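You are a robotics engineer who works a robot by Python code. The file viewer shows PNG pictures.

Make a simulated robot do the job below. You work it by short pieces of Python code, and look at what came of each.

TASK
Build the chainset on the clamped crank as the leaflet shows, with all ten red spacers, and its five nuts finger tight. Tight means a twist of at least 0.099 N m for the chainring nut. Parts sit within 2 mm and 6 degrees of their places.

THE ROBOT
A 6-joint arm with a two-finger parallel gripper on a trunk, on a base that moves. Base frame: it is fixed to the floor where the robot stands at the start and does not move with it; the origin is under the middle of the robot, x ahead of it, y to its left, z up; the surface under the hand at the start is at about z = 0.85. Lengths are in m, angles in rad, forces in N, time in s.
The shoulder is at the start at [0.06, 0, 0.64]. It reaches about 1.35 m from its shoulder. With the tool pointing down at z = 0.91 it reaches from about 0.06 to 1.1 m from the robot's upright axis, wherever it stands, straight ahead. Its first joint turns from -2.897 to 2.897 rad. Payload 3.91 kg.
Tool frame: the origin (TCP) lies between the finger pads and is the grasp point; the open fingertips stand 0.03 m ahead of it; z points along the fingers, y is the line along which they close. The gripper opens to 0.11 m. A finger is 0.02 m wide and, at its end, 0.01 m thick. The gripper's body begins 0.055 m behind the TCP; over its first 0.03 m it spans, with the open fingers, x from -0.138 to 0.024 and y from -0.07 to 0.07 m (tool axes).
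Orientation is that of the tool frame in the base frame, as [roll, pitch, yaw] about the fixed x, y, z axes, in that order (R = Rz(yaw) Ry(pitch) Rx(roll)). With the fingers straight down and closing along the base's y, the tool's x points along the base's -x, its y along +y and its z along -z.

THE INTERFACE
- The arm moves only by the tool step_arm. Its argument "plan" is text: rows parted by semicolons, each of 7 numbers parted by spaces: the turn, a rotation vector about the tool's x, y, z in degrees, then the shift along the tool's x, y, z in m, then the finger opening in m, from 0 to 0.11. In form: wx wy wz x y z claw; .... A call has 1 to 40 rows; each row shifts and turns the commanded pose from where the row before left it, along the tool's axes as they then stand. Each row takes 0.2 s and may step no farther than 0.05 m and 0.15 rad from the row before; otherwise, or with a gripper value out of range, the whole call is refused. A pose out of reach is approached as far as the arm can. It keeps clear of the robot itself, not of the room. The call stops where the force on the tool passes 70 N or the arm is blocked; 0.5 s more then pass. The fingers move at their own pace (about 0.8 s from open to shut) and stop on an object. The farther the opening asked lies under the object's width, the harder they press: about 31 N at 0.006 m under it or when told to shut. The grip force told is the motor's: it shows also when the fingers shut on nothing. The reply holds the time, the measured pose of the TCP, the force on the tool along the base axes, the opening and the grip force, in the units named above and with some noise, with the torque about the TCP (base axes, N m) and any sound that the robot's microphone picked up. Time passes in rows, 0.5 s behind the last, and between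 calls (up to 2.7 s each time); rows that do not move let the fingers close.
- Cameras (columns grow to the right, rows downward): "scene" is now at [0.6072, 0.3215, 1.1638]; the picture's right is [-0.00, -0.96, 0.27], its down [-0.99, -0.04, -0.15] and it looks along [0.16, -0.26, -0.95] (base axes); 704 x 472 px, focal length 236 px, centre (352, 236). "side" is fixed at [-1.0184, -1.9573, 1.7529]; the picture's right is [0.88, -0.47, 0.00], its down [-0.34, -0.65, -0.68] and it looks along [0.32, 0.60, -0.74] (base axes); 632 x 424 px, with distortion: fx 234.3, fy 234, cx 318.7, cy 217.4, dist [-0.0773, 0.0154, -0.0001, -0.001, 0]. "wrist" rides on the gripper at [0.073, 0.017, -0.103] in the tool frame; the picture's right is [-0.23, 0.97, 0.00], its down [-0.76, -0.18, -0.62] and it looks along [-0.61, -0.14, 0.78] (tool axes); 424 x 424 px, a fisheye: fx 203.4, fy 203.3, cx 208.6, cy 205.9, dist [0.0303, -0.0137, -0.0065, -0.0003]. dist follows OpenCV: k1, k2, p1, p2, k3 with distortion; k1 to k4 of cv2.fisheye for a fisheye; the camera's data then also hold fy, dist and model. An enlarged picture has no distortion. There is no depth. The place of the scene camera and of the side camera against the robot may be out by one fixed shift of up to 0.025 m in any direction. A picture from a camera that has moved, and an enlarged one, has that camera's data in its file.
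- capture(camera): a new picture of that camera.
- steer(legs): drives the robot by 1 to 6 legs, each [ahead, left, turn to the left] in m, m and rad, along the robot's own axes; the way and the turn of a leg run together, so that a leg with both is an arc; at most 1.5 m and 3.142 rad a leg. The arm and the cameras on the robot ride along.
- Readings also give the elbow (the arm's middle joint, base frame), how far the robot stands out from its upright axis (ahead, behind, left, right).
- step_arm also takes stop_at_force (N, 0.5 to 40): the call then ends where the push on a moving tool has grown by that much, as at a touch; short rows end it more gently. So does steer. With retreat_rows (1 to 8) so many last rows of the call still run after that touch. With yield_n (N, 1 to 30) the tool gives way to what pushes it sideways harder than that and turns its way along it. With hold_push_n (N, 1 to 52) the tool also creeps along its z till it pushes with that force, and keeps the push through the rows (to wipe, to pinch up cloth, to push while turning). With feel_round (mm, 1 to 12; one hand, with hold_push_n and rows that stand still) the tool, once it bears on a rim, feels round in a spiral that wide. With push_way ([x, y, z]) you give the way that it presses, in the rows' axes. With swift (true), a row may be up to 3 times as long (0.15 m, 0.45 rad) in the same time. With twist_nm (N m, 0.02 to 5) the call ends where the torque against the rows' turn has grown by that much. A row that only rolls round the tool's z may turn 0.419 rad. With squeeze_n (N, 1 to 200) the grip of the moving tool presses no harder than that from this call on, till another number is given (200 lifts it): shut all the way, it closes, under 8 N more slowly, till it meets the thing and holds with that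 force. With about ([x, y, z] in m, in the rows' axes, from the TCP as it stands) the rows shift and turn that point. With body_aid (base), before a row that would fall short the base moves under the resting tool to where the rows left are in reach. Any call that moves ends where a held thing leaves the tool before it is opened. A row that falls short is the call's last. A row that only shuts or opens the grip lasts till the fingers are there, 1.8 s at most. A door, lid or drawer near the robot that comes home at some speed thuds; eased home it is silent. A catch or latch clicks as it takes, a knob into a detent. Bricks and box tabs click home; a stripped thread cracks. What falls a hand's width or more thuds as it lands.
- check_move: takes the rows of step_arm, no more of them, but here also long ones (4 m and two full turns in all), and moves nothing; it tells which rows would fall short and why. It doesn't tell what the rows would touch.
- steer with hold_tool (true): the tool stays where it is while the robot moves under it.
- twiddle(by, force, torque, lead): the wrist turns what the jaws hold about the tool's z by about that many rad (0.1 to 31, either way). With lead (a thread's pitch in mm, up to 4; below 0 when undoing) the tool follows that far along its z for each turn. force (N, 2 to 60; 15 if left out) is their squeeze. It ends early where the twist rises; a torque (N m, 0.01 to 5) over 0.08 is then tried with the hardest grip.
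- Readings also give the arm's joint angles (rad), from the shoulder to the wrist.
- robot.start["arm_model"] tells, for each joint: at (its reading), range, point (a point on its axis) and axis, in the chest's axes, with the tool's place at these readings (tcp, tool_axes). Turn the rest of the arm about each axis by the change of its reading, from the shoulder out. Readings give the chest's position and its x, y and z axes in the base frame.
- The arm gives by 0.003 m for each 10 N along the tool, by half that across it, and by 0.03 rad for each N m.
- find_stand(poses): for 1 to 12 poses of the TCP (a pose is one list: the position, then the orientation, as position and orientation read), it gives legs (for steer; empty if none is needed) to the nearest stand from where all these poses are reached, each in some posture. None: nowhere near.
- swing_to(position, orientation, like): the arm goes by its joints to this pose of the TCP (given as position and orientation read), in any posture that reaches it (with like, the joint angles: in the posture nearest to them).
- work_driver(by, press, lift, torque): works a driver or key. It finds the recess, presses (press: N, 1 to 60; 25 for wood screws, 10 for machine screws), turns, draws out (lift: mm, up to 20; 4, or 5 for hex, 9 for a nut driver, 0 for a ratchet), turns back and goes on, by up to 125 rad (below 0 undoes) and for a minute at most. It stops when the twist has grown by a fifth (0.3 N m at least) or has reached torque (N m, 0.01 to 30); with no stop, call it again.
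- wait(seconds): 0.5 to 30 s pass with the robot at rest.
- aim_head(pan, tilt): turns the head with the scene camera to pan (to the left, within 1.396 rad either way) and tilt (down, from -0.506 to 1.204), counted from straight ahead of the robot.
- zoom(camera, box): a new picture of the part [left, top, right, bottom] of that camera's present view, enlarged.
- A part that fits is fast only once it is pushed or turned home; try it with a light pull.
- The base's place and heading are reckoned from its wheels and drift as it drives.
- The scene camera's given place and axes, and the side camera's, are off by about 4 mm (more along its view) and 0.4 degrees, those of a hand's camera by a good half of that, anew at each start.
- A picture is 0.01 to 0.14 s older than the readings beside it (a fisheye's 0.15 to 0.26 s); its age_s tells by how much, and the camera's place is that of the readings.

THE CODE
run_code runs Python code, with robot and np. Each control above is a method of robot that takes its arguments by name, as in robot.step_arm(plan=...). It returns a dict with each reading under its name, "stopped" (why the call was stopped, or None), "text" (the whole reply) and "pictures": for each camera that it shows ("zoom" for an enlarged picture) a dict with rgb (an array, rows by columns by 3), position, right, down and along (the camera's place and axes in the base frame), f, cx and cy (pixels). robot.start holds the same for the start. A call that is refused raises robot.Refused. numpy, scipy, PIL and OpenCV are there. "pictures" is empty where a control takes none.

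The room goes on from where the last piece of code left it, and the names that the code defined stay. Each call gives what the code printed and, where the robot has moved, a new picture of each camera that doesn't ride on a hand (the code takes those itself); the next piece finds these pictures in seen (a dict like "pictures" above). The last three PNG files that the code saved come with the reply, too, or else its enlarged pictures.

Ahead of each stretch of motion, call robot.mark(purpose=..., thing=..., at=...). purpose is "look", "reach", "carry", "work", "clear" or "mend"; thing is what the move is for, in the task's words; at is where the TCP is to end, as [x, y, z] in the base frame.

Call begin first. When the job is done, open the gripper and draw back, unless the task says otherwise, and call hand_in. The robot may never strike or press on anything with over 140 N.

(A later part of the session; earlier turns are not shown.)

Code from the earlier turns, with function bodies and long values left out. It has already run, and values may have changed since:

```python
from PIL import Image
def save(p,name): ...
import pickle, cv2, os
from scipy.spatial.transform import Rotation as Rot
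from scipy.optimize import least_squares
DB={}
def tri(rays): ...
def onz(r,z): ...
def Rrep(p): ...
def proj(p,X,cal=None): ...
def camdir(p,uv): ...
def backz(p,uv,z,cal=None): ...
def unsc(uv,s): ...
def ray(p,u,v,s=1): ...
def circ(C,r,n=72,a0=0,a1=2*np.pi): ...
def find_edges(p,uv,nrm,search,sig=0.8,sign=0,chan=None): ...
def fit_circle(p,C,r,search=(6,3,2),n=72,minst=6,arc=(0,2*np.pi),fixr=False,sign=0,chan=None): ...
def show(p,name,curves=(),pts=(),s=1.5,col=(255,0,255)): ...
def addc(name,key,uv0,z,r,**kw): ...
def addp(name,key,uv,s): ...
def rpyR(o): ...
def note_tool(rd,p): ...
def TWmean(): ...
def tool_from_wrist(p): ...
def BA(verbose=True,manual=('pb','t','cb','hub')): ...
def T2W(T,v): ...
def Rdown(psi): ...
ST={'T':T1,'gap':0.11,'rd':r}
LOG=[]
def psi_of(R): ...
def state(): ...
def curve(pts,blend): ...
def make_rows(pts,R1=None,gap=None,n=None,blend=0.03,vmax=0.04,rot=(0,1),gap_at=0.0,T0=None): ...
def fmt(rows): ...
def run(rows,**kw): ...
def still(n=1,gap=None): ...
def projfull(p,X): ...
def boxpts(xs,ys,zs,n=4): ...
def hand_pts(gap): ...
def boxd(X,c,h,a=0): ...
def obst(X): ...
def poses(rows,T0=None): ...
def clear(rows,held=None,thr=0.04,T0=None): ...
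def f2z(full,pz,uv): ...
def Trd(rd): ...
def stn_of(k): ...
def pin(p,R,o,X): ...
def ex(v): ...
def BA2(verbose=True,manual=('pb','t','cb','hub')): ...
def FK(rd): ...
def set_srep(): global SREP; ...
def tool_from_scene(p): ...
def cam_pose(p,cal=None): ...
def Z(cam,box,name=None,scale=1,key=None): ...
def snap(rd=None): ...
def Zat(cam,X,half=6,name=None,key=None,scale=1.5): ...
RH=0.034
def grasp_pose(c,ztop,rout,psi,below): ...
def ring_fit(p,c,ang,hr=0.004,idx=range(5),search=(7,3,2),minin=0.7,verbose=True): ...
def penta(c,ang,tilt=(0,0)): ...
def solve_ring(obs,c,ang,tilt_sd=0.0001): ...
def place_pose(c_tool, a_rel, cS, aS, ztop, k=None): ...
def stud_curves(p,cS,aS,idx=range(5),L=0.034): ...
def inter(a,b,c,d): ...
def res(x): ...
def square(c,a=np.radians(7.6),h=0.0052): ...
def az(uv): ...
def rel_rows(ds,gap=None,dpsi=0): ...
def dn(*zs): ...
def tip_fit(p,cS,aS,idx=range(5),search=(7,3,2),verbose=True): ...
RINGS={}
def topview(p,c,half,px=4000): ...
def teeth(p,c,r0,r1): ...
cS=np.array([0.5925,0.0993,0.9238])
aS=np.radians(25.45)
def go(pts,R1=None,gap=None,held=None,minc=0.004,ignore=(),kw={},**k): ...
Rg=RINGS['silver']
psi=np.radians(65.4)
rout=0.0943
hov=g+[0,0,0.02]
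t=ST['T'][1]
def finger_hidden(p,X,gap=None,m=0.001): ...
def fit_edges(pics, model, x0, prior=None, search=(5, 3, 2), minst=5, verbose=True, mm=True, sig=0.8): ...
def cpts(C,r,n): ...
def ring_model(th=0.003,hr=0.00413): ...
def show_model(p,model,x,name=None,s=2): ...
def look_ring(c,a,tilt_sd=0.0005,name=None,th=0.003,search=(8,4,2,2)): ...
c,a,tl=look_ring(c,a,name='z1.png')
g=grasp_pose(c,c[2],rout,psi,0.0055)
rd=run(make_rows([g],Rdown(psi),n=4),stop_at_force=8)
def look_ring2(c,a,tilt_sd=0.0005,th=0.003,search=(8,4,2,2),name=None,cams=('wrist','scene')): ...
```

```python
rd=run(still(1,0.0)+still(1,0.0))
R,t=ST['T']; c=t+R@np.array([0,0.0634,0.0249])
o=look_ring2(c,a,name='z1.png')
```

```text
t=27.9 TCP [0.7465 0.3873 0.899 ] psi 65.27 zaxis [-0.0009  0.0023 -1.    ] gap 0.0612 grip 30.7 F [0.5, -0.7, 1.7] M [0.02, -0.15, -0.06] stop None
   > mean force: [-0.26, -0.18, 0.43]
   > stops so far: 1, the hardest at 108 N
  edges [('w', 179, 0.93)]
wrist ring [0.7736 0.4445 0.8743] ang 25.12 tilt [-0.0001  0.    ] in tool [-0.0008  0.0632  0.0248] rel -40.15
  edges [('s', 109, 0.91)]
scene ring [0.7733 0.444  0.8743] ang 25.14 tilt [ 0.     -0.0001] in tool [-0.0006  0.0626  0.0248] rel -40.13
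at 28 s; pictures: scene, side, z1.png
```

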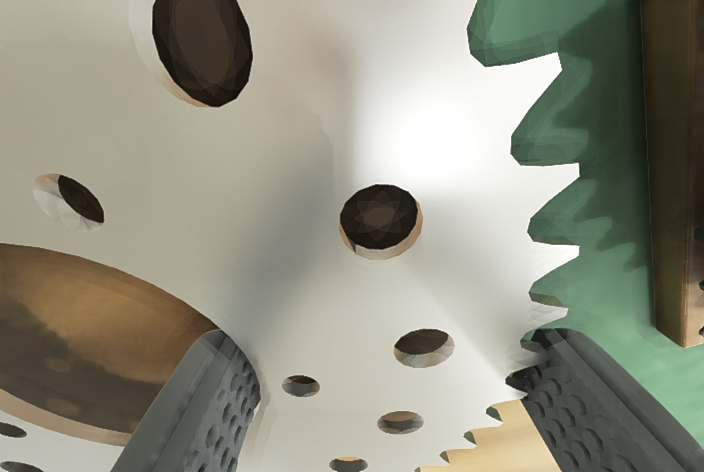

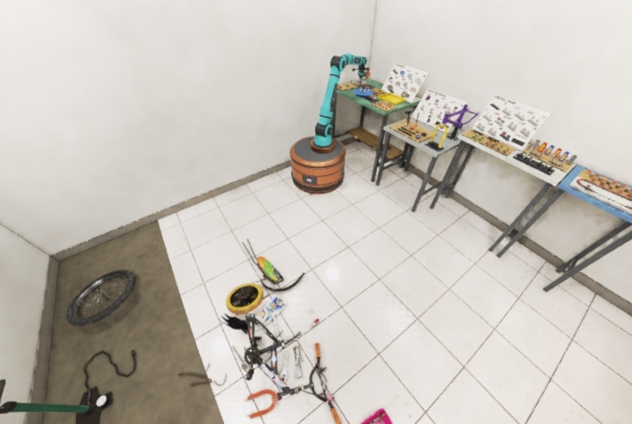

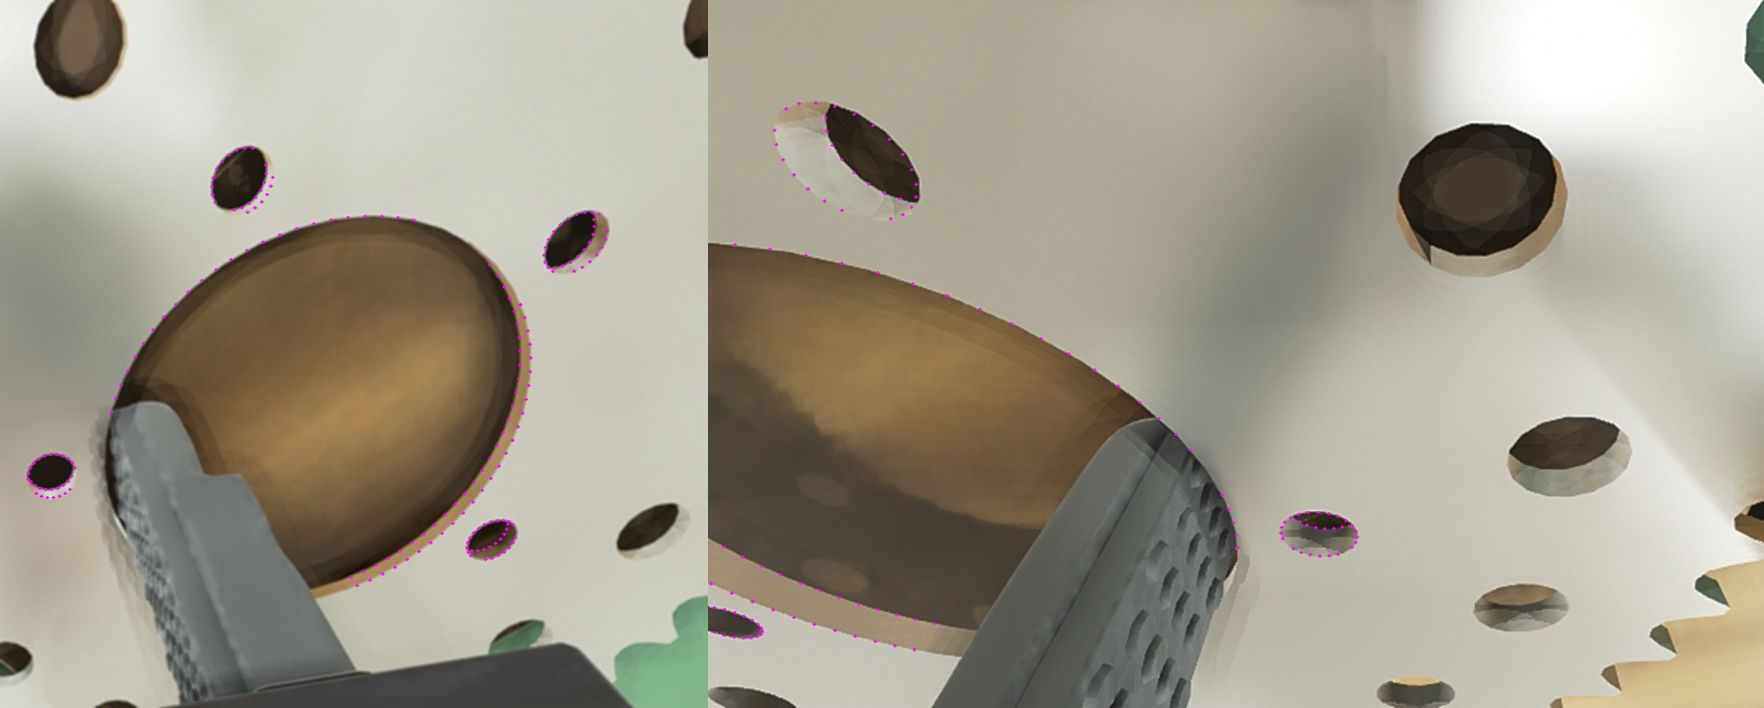

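```python
def cmd_track(i0=1,verbose=True):
    R,t=np.eye(3),np.zeros(3); C=[]
    for T0,rows,T1_,kw in LOG[i0:]:
        for r_ in rows: t=t+R@np.round(r_[3:6],5); R=R@ex(np.radians(np.round(r_[:3],4)))
        C.append((R,t,T1_))
    def res(x):
        R0=ex(x[:3])@LOG[i0][0][0]; t0=LOG[i0][0][1]+x[3:]
        return np.concatenate([np.r_[(T[1]-(t0+R0@t))*1000,Rot.from_matrix(T[0]@(R0@R).T).as_rotvec()*300] for R,t,T in C])
    o=least_squares(res,np.zeros(6),x_scale=1e-3)
    if verbose:
        for e,L in zip(o.fun.reshape(-1,6),LOG[i0:]): print(np.round(L[2][1],3),'err mm',np.round(e[:3],2),'mrad',np.round(e[3:]/0.3,1))
    return o.x
cmd_track()
```

```text
[0.512 0.373 0.945] err mm [-0.69  0.99 -0.52] mrad [ 0.   1.5 -2.1]
[0.514 0.37  0.9  ] err mm [ 0.13 -0.37  0.25] mrad [-1.9 -2.9 -1.4]
[0.515 0.371 0.899] err mm [ 0.52 -0.16  0.94] mrad [-0.8  2.5  0.2]
[0.559 0.04  0.959] err mm [ 0.02 -0.75 -0.14] mrad [-1.6  0.9 -0.3]
[0.561 0.042 0.953] err mm [ 0.05 -0.14 -0.2 ] mrad [-2.6 -1.  -2.4]
[0.561 0.042 0.92 ] err mm [ 0.56 -0.3  -1.07] mrad [-2.2 -0.5 -2.6]
[0.561 0.042 0.92 ] err mm [ 0.34 -0.11 -0.94] mrad [-3.3  0.8 -2.6]
[0.746 0.389 0.921] err mm [0.12 0.83 0.44] mrad [-0.5  0.3  1.4]
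[0.746 0.387 0.899] err mm [-0.68 -0.13  0.46] mrad [2.2 0.2 5.4]
[0.747 0.387 0.899] err mm [-0.36  0.15  0.8 ] mrad [ 1.8  1.2 -0.8]
at 28 s; pictures: none, as the robot has not moved
```

```python
x=cmd_track(verbose=False)
def integrate(T,rows):
    R,t=T
    for r_ in rows: t=t+R@np.round(r_[3:6],5); R=R@ex(np.radians(np.round(r_[:3],4)))
    return R,t
C=(ex(x[:3])@LOG[1][0][0],LOG[1][0][1]+x[3:])
for L in LOG[1:]: C=integrate(C,L[1])
ST['C']=C; print(C[1],ST['T'][1])
def run(rows,quiet=False,**kw):
    rd=robot.step_arm(plan=fmt(rows),**kw); T0=ST['T']; snap(rd); LOG.append((T0,rows,ST['T'],kw))
    if rd['stopped'] or kw.get('hold_push_n') or kw.get('yield_n'): ST['C']=ST['T']
    else: ST['C']=integrate(ST['C'],rows)
    if not rd['stopped']: ST['gap']=float(rows[-1][6])
    state(); print('   meas-cmd mm',np.round((ST['T'][1]-ST['C'][1])*1000,2),'mrad',np.round(Rot.from_matrix(ST['T'][0]@ST['C'][0].T).as_rotvec()*1000,1)); return rd
def go(pts,R1=None,gap=None,held=None,minc=0.004,ignore=(),kw={},extra=[],**k):
    rows=make_rows(pts,R1,gap,T0=ST['C'],**k); b=clear(rows,held,thr=0.025,T0=ST['C'])
    bad=[(n,v) for n,v in b.items() if v[0]<minc and n not in ignore and not(n[1]=='studs' and n[0] in('fingers','held'))]
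    assert not bad,bad
    cm=robot.check_move(plan=fmt(rows))['text']; assert 'every row is in reach' in cm,cm
    return run(rows+extra,**kw)
def state():
    R,t=ST['T']; rd=ST['rd']
    print('t=%.1f'%rd['time'],'TCP',t,'psi %.2f'%np.degrees(psi_of(R)),'zaxis',R[:2,2],'gap',rd['finger_gap'],'grip',rd['grip_force'],'F',rd['ft_force'],'M',rd['wrist_torque'],'stop',rd['stopped'])
    for l in rd['text'].split('\n'):
        if not l.startswith(('time','position','orientation','ft_force','wrist_torque','finger_gap','grip_force','joint','elbow','robot x','stands','chest','head pan','stops so far')): print('   >',l)
HD=0.0226
def hub_model(x,o,xs):
    c=x[:3]-[0,0,HD]; sq=square(c,x[3]-np.radians(25.45-7.45),0.006); X=[];T=[]
    for k in range(4):
        for s_ in np.linspace(0.12,0.88,10): X.append(sq[k]*(1-s_)+sq[(k+1)%4]*s_); T.append(sq[(k+1)%4]-sq[k])
    T=np.array(T); return np.array(X),T/np.linalg.norm(T,axis=1,keepdims=True)
R,t=ST['T']; c_tool=R.T@(o['wrist'][:3]-t); a_rel=o['wrist'][3]-psi_of(R)
h,Rh=place_pose(c_tool,a_rel,cS,aS,cS[2]+0.0035+0.003); print(h,np.degrees(psi_of(Rh)))
held=np.vstack([circ(c_tool+[0,0,0.003],rr,24) for rr in (0.04,0.07,0.0945)])
robot.mark(purpose='carry',thing='silver chainring onto the studs',at=[float(h[0]),float(h[1]),0.9237])
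rd=go([[t[0],t[1]-0.005,0.978],[h[0],h[1],0.978],h],Rh,held=held,blend=[0.05,0.02],vmax=0.035,rot=(0.2,0.8))
R,t=ST['T']; o=look_ring2(t+R@c_tool,a_rel+psi_of(R),name='z1.png',cams=('wrist',),search=(3,2,2))
hubc=cS-[0,0,HD]; p2=Zat('wrist',circ(hubc,0.014,8),2); show(p2,'z2.png',[proj(p2,square(hubc,h=0.006))],[proj(p2,hubc)[0]],s=2);
```

```text
[0.7469 0.3871 0.8982] [0.7465 0.3873 0.899 ]
[0.5657 0.042  0.9551] 65.60468336571266
rows 19 clearance: {'fingers-table': (0.02, 0), 'fingers-studs': (-0.004, 18), 'held-wall': (0.014, 0), 'held-table': (0.022, 0), 'held-studs': (-0.002, 18)}
t=32.6 TCP [0.5656 0.0407 0.9551] psi 65.38 zaxis [-0.003 -0.001] gap 0.0612 grip 30.5 F [0.1, 0.0, -2.2] M [-0.05, 0.06, -0.02] stop None
   meas-cmd mm [-0.13 -1.38  0.05] mrad [-1.   3.  -3.8]
  edges [('w', 175, 0.87)]
wrist ring [0.5927 0.0978 0.93  ] ang 25.27 tilt [-0.0002 -0.    ] in tool [-0.0009  0.0633  0.025 ] rel -40.12
at 33 s; pictures: scene, side, z1.png, z2.png
```

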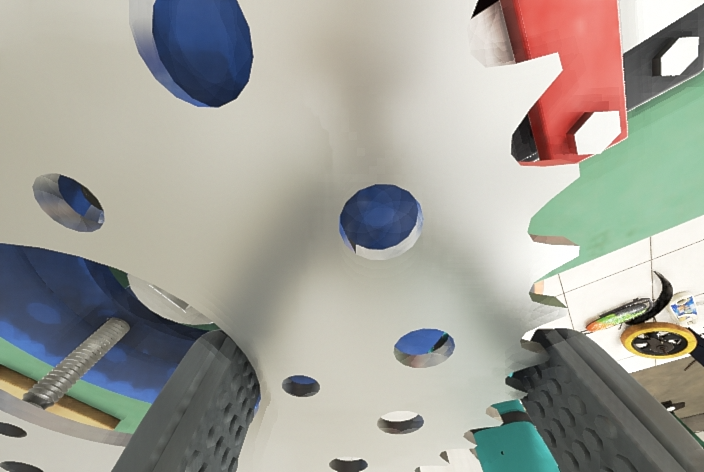

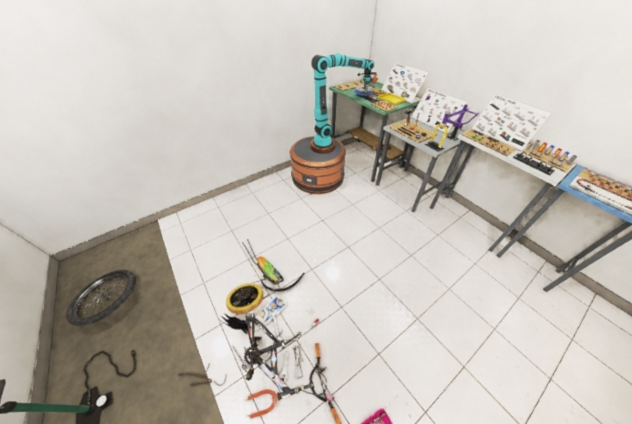

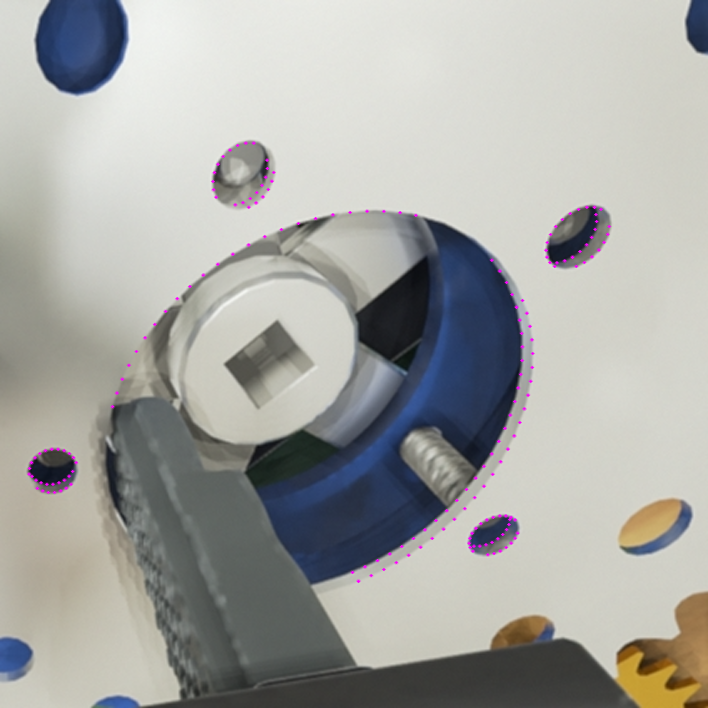

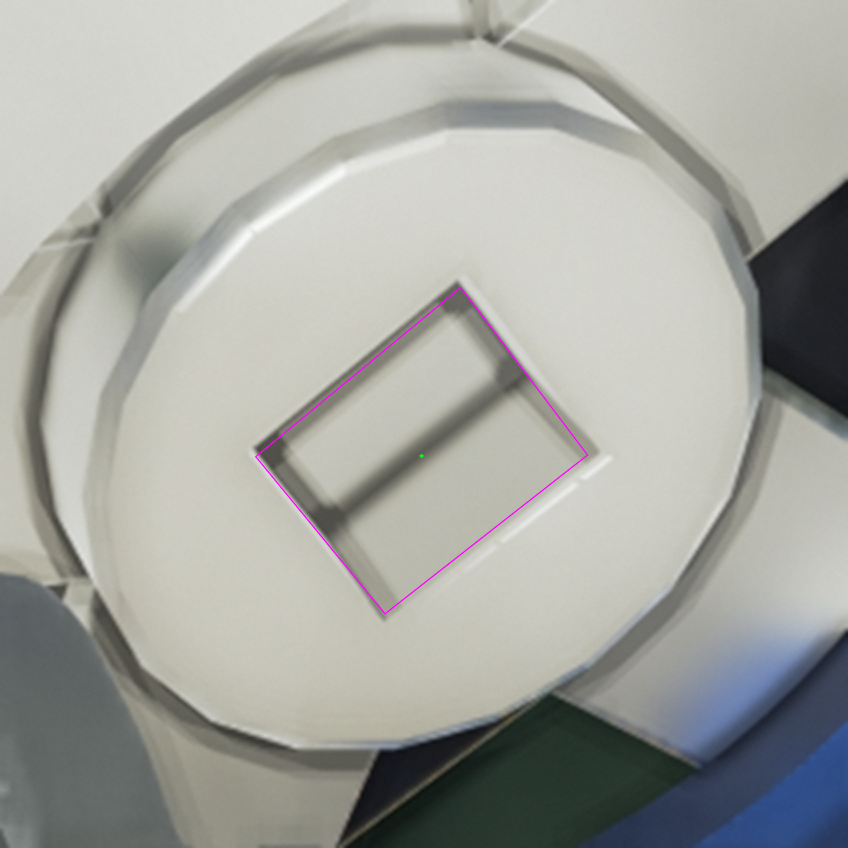

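```python
R,t=ST['T']; c_tool=R.T@(o['wrist'][:3]-t); a_rel=o['wrist'][3]-psi_of(R)
def ring_err():
    R,t=ST['T']; c=t+R@c_tool; e=cS-c; da=(aS-a_rel-psi_of(R)+np.pi/5)%(2*np.pi/5)-np.pi/5
    print('err mm',np.round(e[:2]*1000,2),'ang %.2f'%np.degrees(da),'ring top z %.4f'%c[2]); return e,da,c
def corr_row(e,da,dz):
    R=ST['T'][0]; Rn=ex([0,0,da]); arm=R@c_tool
    d=np.r_[e[:2],-dz]-(Rn@arm-arm); return np.r_[0,0,-np.degrees(da),R.T@d,ST['gap']]
e,da,c=ring_err()
rd=run([corr_row(e*[1,0.75,1],da,0.0015)])
e,da,c=ring_err()
assert np.hypot(*e[:2])<0.0009 and abs(da)<0.008
rest=c[2]-0.003-0.8958; print(rest)
steps=[.0015,.0015,.002,.004,.005,.005,.004,.003]; left=rest-0.001-sum(steps); steps+=[left*0.6,left*0.4]
rd=run([corr_row(e*0.7,0,0.001)]+rel_rows(dn(*steps)),stop_at_force=6)
e,da,c=ring_err(); pw=Zat('wrist',penta(c,aS),16,'z1.png',None,2)
```

```text
err mm [-0.15  1.51] ang 0.18 ring top z 0.9300
t=33.2 TCP [0.566  0.0423 0.9529] psi 65.90 zaxis [-0.0017  0.0039] gap 0.0612 grip 30.6 F [-0.9, -0.5, -2.4] M [-0.14, 0.05, -0.03] stop None
   meas-cmd mm [ 0.26 -0.77 -0.71] mrad [3.9 1.7 2. ]
err mm [-0.1  -0.52] ang -0.33 ring top z 0.9281
0.02930145178856014
t=35.6 TCP [0.5654 0.0423 0.9254] psi 65.74 zaxis [-0.      0.0044] gap 0.0612 grip 30.8 F [0.7, -1.3, 1.1] M [-0.05, 0.02, -0.07] stop None
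   meas-cmd mm [-0.33 -0.36  1.12] mrad [ 4.4  0.  -0.9]
err mm [ 0.31 -0.4 ] ang -0.17 ring top z 0.9007
at 36 s; pictures: scene, side, z1.png
```

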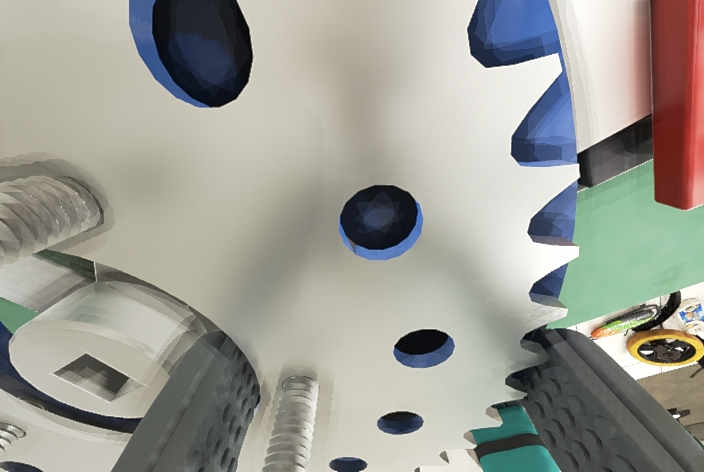

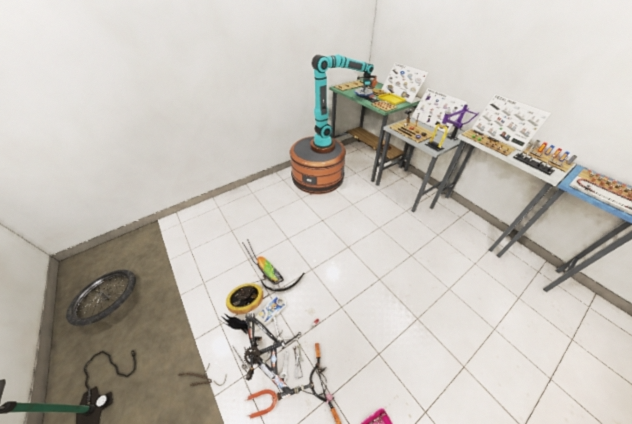

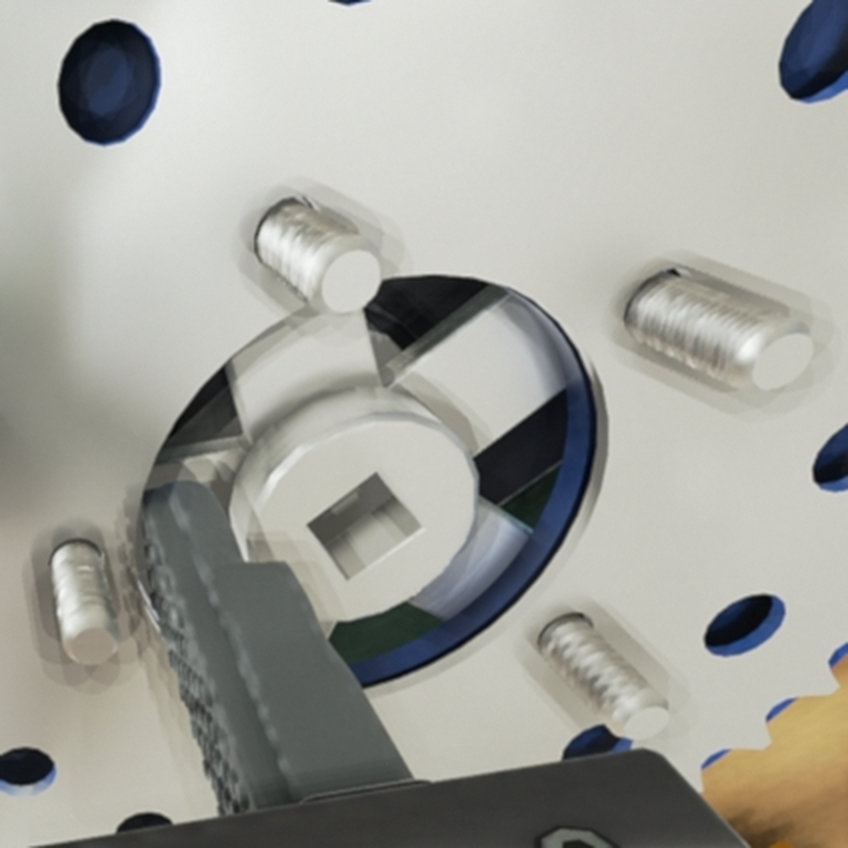

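```python
rows=rel_rows(dn(.0018))
rd=run(rows,stop_at_force=8)
robot.mark(purpose='clear',thing='silver chainring',at=[0.565,0.042,0.97])
rd=run(still(1,0.068))
pw=Zat('wrist',penta(cS-[0,0,0.025],aS),16); ps=Zat('scene',circ(cS-[0,0,0.025],0.05,16),5)
def hole_model(x,o,xs):
    X,T,u=cpts(x[:3],RH,120); X[:,2]+=(X[:,0]-x[0])*x[3]+(X[:,1]-x[1])*x[4]; return X,T
for p in (pw,ps):
    x=fit_edges([p],hole_model,np.r_[cS[:2],0.8988,0,0],lambda x:np.r_[(x[:2]-cS[:2])/0.0003,x[3:]/0.005],search=(4,2,2)); print(p['cam'],x)
show_model(ps,hole_model,x,'z1.png',1.5)
p=DB['s0_board']
sp0=[(395,378),(472,362),(547,347),(617,332),(685,319),(438,552),(516,531),(591,511),(662,492),(729,474)]
for z in (0.872,0.876): print(z,backz(p,unsc(sp0,1.5),z)[:,:2].ravel())
# board corners and a spacer's side for heights
im=topview(p,np.array([0.61,-0.225,0.874]),0.12,4000); Image.fromarray(im).save('z2.png')
```

```text
t=36.0 TCP [0.5654 0.0422 0.9253] psi 65.74 zaxis [0.0016 0.0075] gap 0.0612 grip 30.5 F [-0.2, -1.6, 6.4] M [0.08, -0.07, -0.06] stop None
   meas-cmd mm [-0.3  -0.41  2.81] mrad [ 7.5 -1.6 -0.9]
t=37.5 TCP [0.5653 0.0424 0.9254] psi 65.66 zaxis [-0.0025  0.0021] gap 0.0681 grip 0.0 F [0.3, 0.3, -0.4] M [0.01, 0.0, 0.02] stop None
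   > mean force: [-0.28, -1.3, -0.19]
   meas-cmd mm [-0.44 -0.23  2.89] mrad [ 2.1  2.5 -2.2]
  edges [('w', 72, 0.94)]
wrist [ 0.5926  0.1002  0.8983 -0.0043 -0.0008]
  edges [('s', 48, 0.9)]
scene [ 0.5921  0.0992  0.8983  0.0019 -0.0004]
0.872 [ 0.6048 -0.1398  0.6094 -0.1745  0.614  -0.21    0.6188 -0.2449  0.6232 -0.2802  0.5536 -0.1459  0.5584 -0.181   0.5631 -0.2164  0.5679 -0.2517  0.5726
 -0.2866]
0.876 [ 0.6048 -0.1331  0.6094 -0.1673  0.6139 -0.2023  0.6186 -0.2367  0.623  -0.2715  0.5544 -0.1391  0.5591 -0.1737  0.5637 -0.2086  0.5684 -0.2434  0.5731
 -0.2778]
at 37 s; pictures: scene, side, z1.png, z2.png
```

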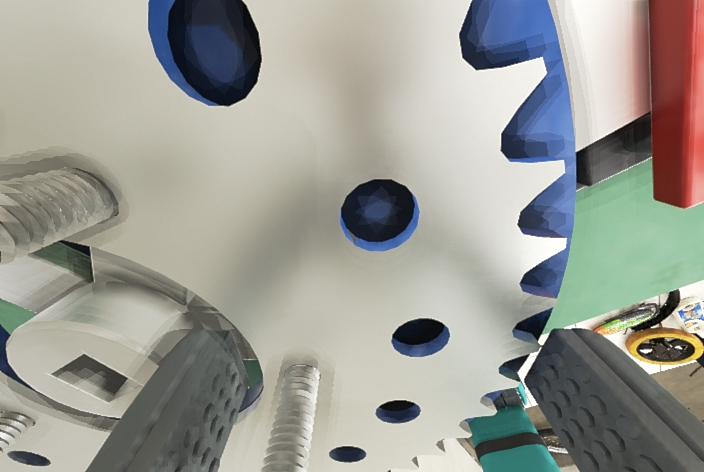

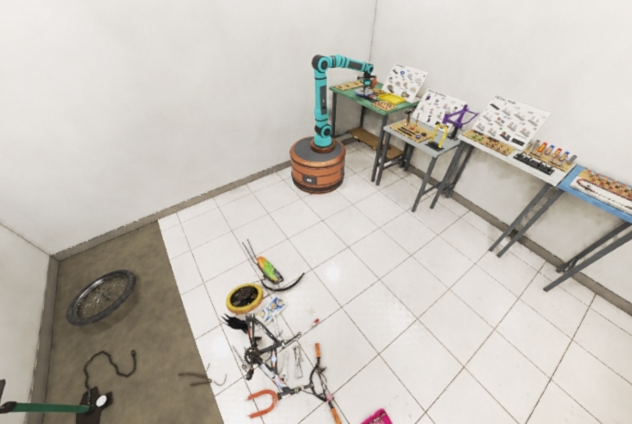

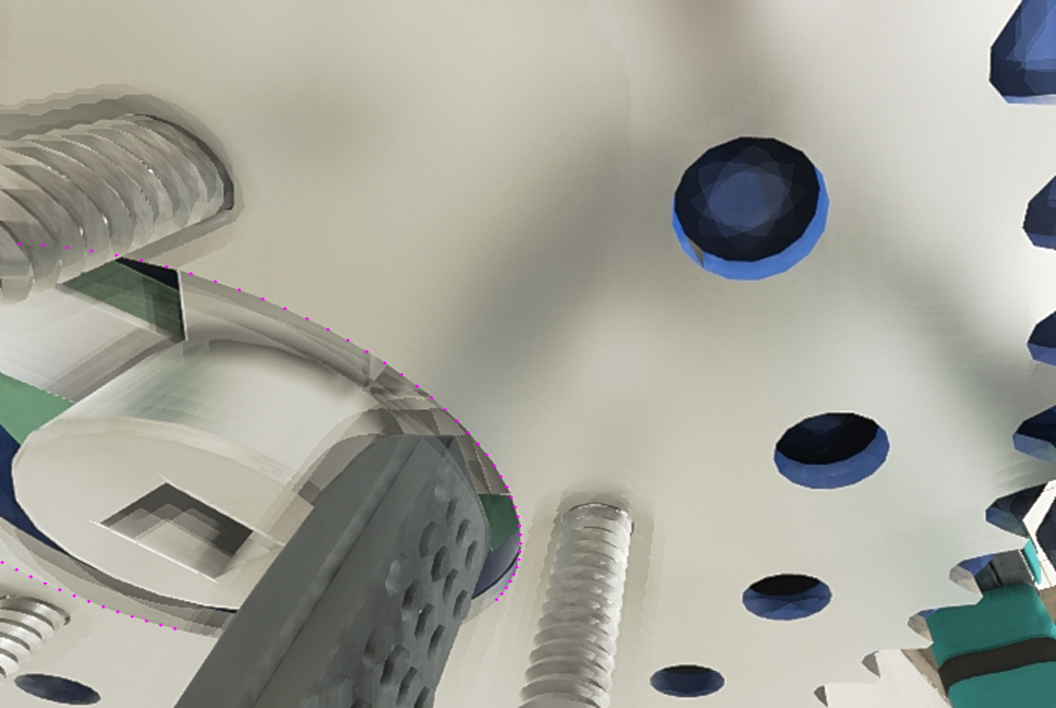

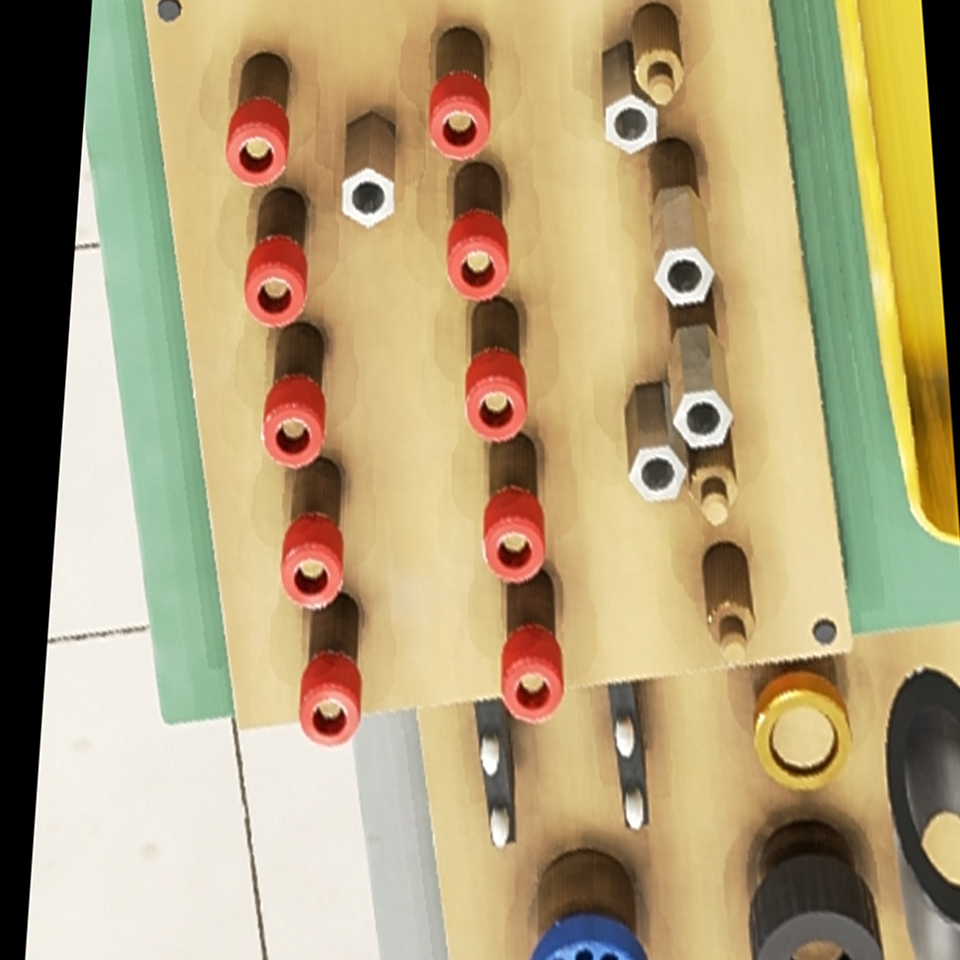

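```python
ST['C']=ST['T']; PSI=np.radians(65.6); RD=Rdown(PSI)
SP=backz(DB['s0_board'],unsc(sp0,1.5),0.873)
t=ST['T'][1]; hov=np.r_[SP[5][:2],0.873+0.03+0.015]
robot.mark(purpose='reach',thing='red spacer 1',at=[float(hov[0]),float(hov[1]),0.898])
rd=go([[t[0],t[1],0.972],[hov[0],hov[1],0.965],hov],RD,gap=0.024,gap_at=0.3,blend=[0.017,0.04])
ps=Zat('scene',circ(SP[5],0.014,8),25,'z1.png','sp_s',1.5); pw=Zat('wrist',circ(SP[5],0.014,8),12,'z2.png','sp_w',2)
```

```text
rows 10 clearance: {'fingers-studs': (-0.029, 0)}
t=40.5 TCP [ 0.555  -0.144   0.9144] psi 65.71 zaxis [ 0.0026 -0.0008] gap 0.0235 grip 0.1 F [0.5, 0.6, 0.3] M [-0.01, -0.02, -0.02] stop None
   meas-cmd mm [ 1.25  0.17 -3.61] mrad [-0.8 -2.6  1.9]
at 40 s; pictures: scene, side, z1.png, z2.png
```

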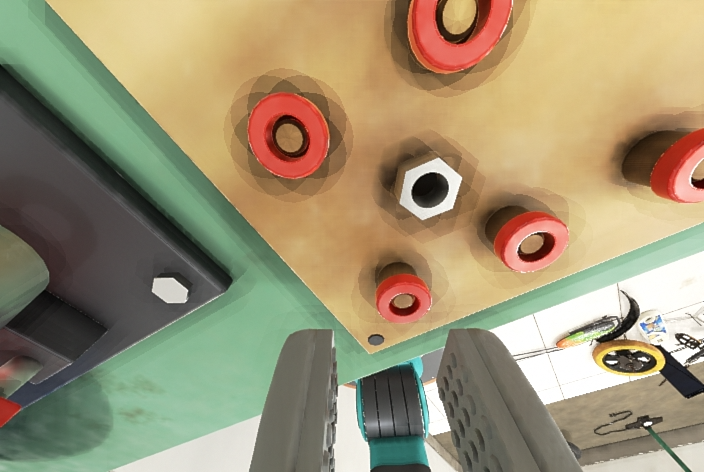

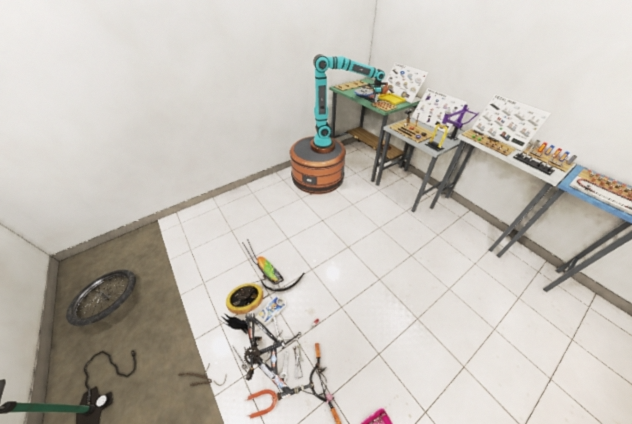

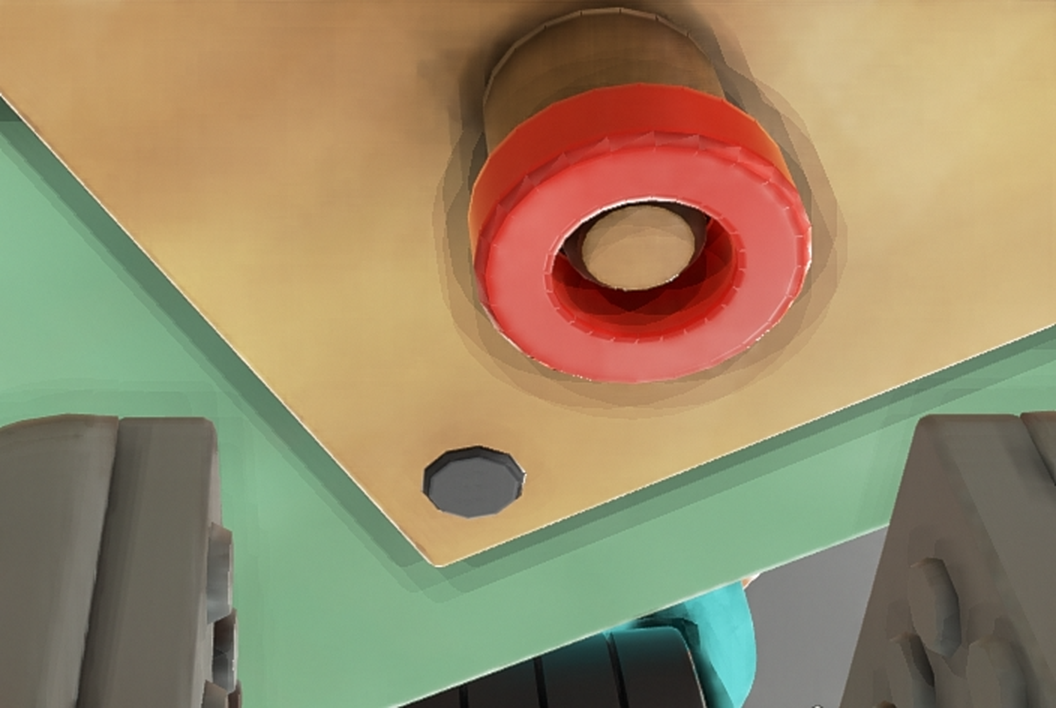

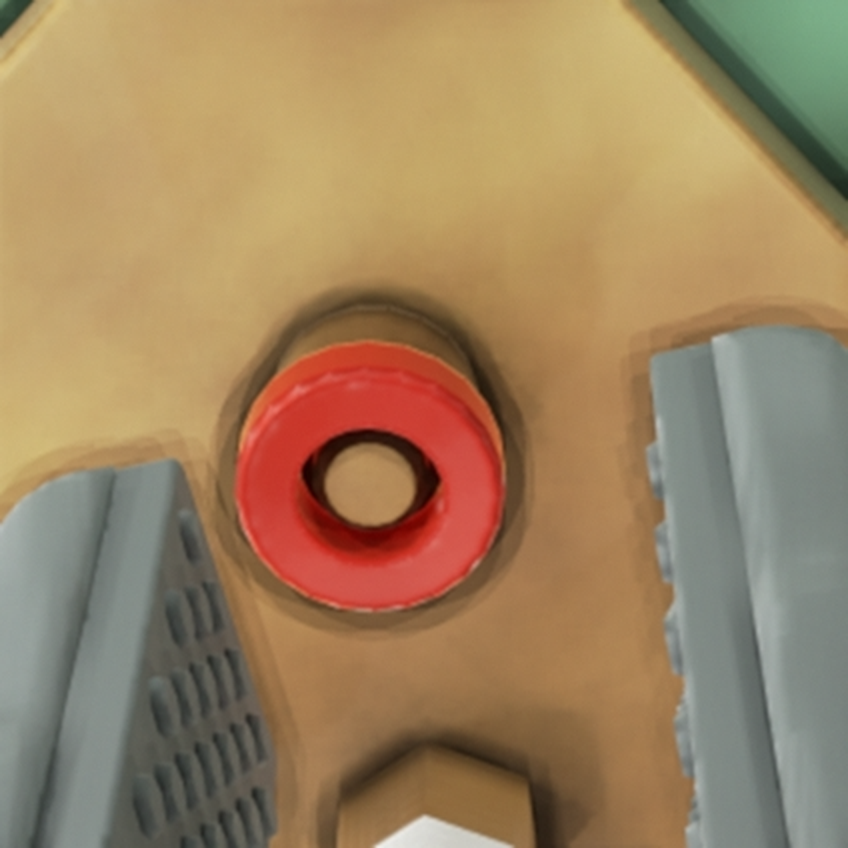

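```python
def spacer_geo(c,o,cs,ro,ri,h,ax=(0,0),ch=0.0003):
    # c: centre of the top face
    Xo,T,U=cpts(c,ro,64); Xi,Ti,Ui=cpts(c,ri,40)
    d=(o-cs)[:2]; d=d/np.linalg.norm(d); far=U[:,:2]@d<-0.25; near=U[:,:2]@d>0.25; ni=Ui[:,:2]@d>0.45
    X=np.vstack([Xo[far]-[0,0,ch],Xo[near]-[0,0,h-ch],Xi[ni]-[0,0,ch]]); TT=np.vstack([T[far],T[near],Ti[ni]])
    if ax[0] or ax[1]: m=np.array(c)-[0,0,h/2]; X=(X-m)@ex([ax[0],ax[1],0]).T+m
    return X,TT
def sp_model_free(x,o,xs): return spacer_geo(x[:3],o,xs[:3],x[3],x[4],x[5])
X,e=tri([ray(ps,643,262,1.5),ray(pw,370,492,2)]); print(X,e)
x=fit_edges([ps,pw],sp_model_free,np.r_[X,0.0075,0.0042,0.005],search=(4,2,1.5)); print(x)
for p in (ps,pw):
    x1=fit_edges([p],sp_model_free,x,lambda y:(y[2:3]-x[2])/1e-5,search=(2,1.5)); print(p['cam'],x1)
Image.fromarray(np.hstack([show_model(pw,sp_model_free,x,s=1.67)[:708],show_model(ps,sp_model_free,x,s=1.5)])).save('z1.png')
```

```text
[ 0.5547 -0.1504  0.8692] [0.0005333343384797452, 0.0005333343384798296]
  edges [('s', 61, 0.87), ('w', 29, 0.48)]
[ 0.5545 -0.1508  0.8701  0.0075  0.0043  0.0052]
  edges [('s', 65, 0.91)]
scene [ 0.5549 -0.1509  0.8701  0.0078  0.004   0.0044]
  edges [('w', 31, 0.65)]
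wrist [ 0.5548 -0.1508  0.8701  0.0073  0.0042  0.0064]
at 40 s; pictures: z1.png
```

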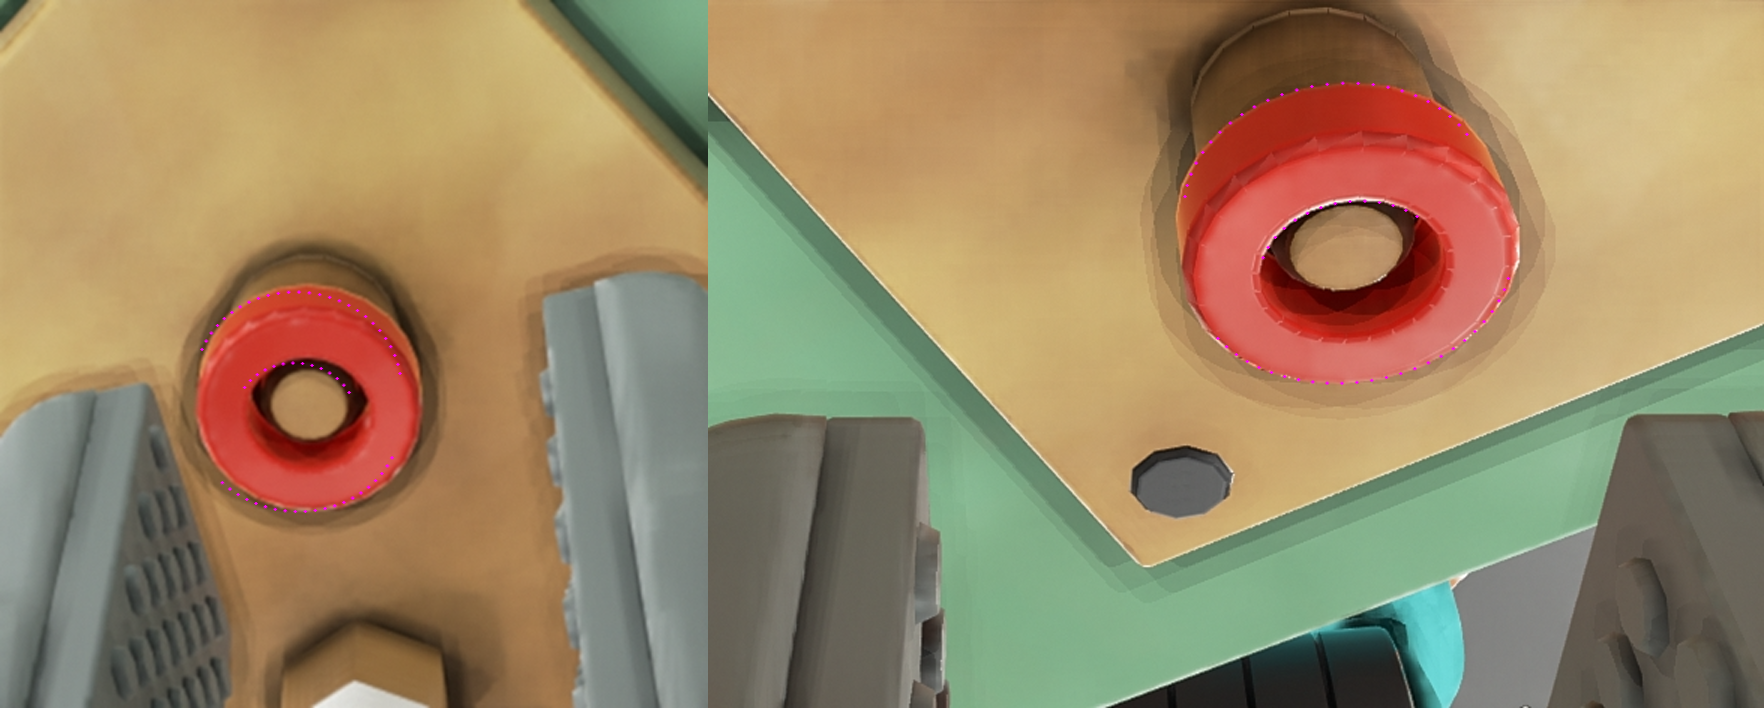

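```python
Z('scene',[300,318,480,430],'z1.png',1.5,'s10_f')
Z('wrist',[165,140,235,210],'z2.png',2,'w10_f')
nut=backz(ST['s'],(429,188),0.865)[0]; print(nut)
Zat('scene',circ(nut,0.011,8),10,None,'s10_n'); Zat('wrist',circ(nut,0.011,8),3,None,'w10_n')
Image.fromarray(np.hstack([show(DB['w10_n'],None,s=1.5)[:636],show(DB['s10_n'],None,s=1.5)[:636]])).save('z3.png')
```

```text
[ 0.5825 -0.1677  0.865 ]
at 40 s; pictures: z1.png, z2.png, z3.png
```

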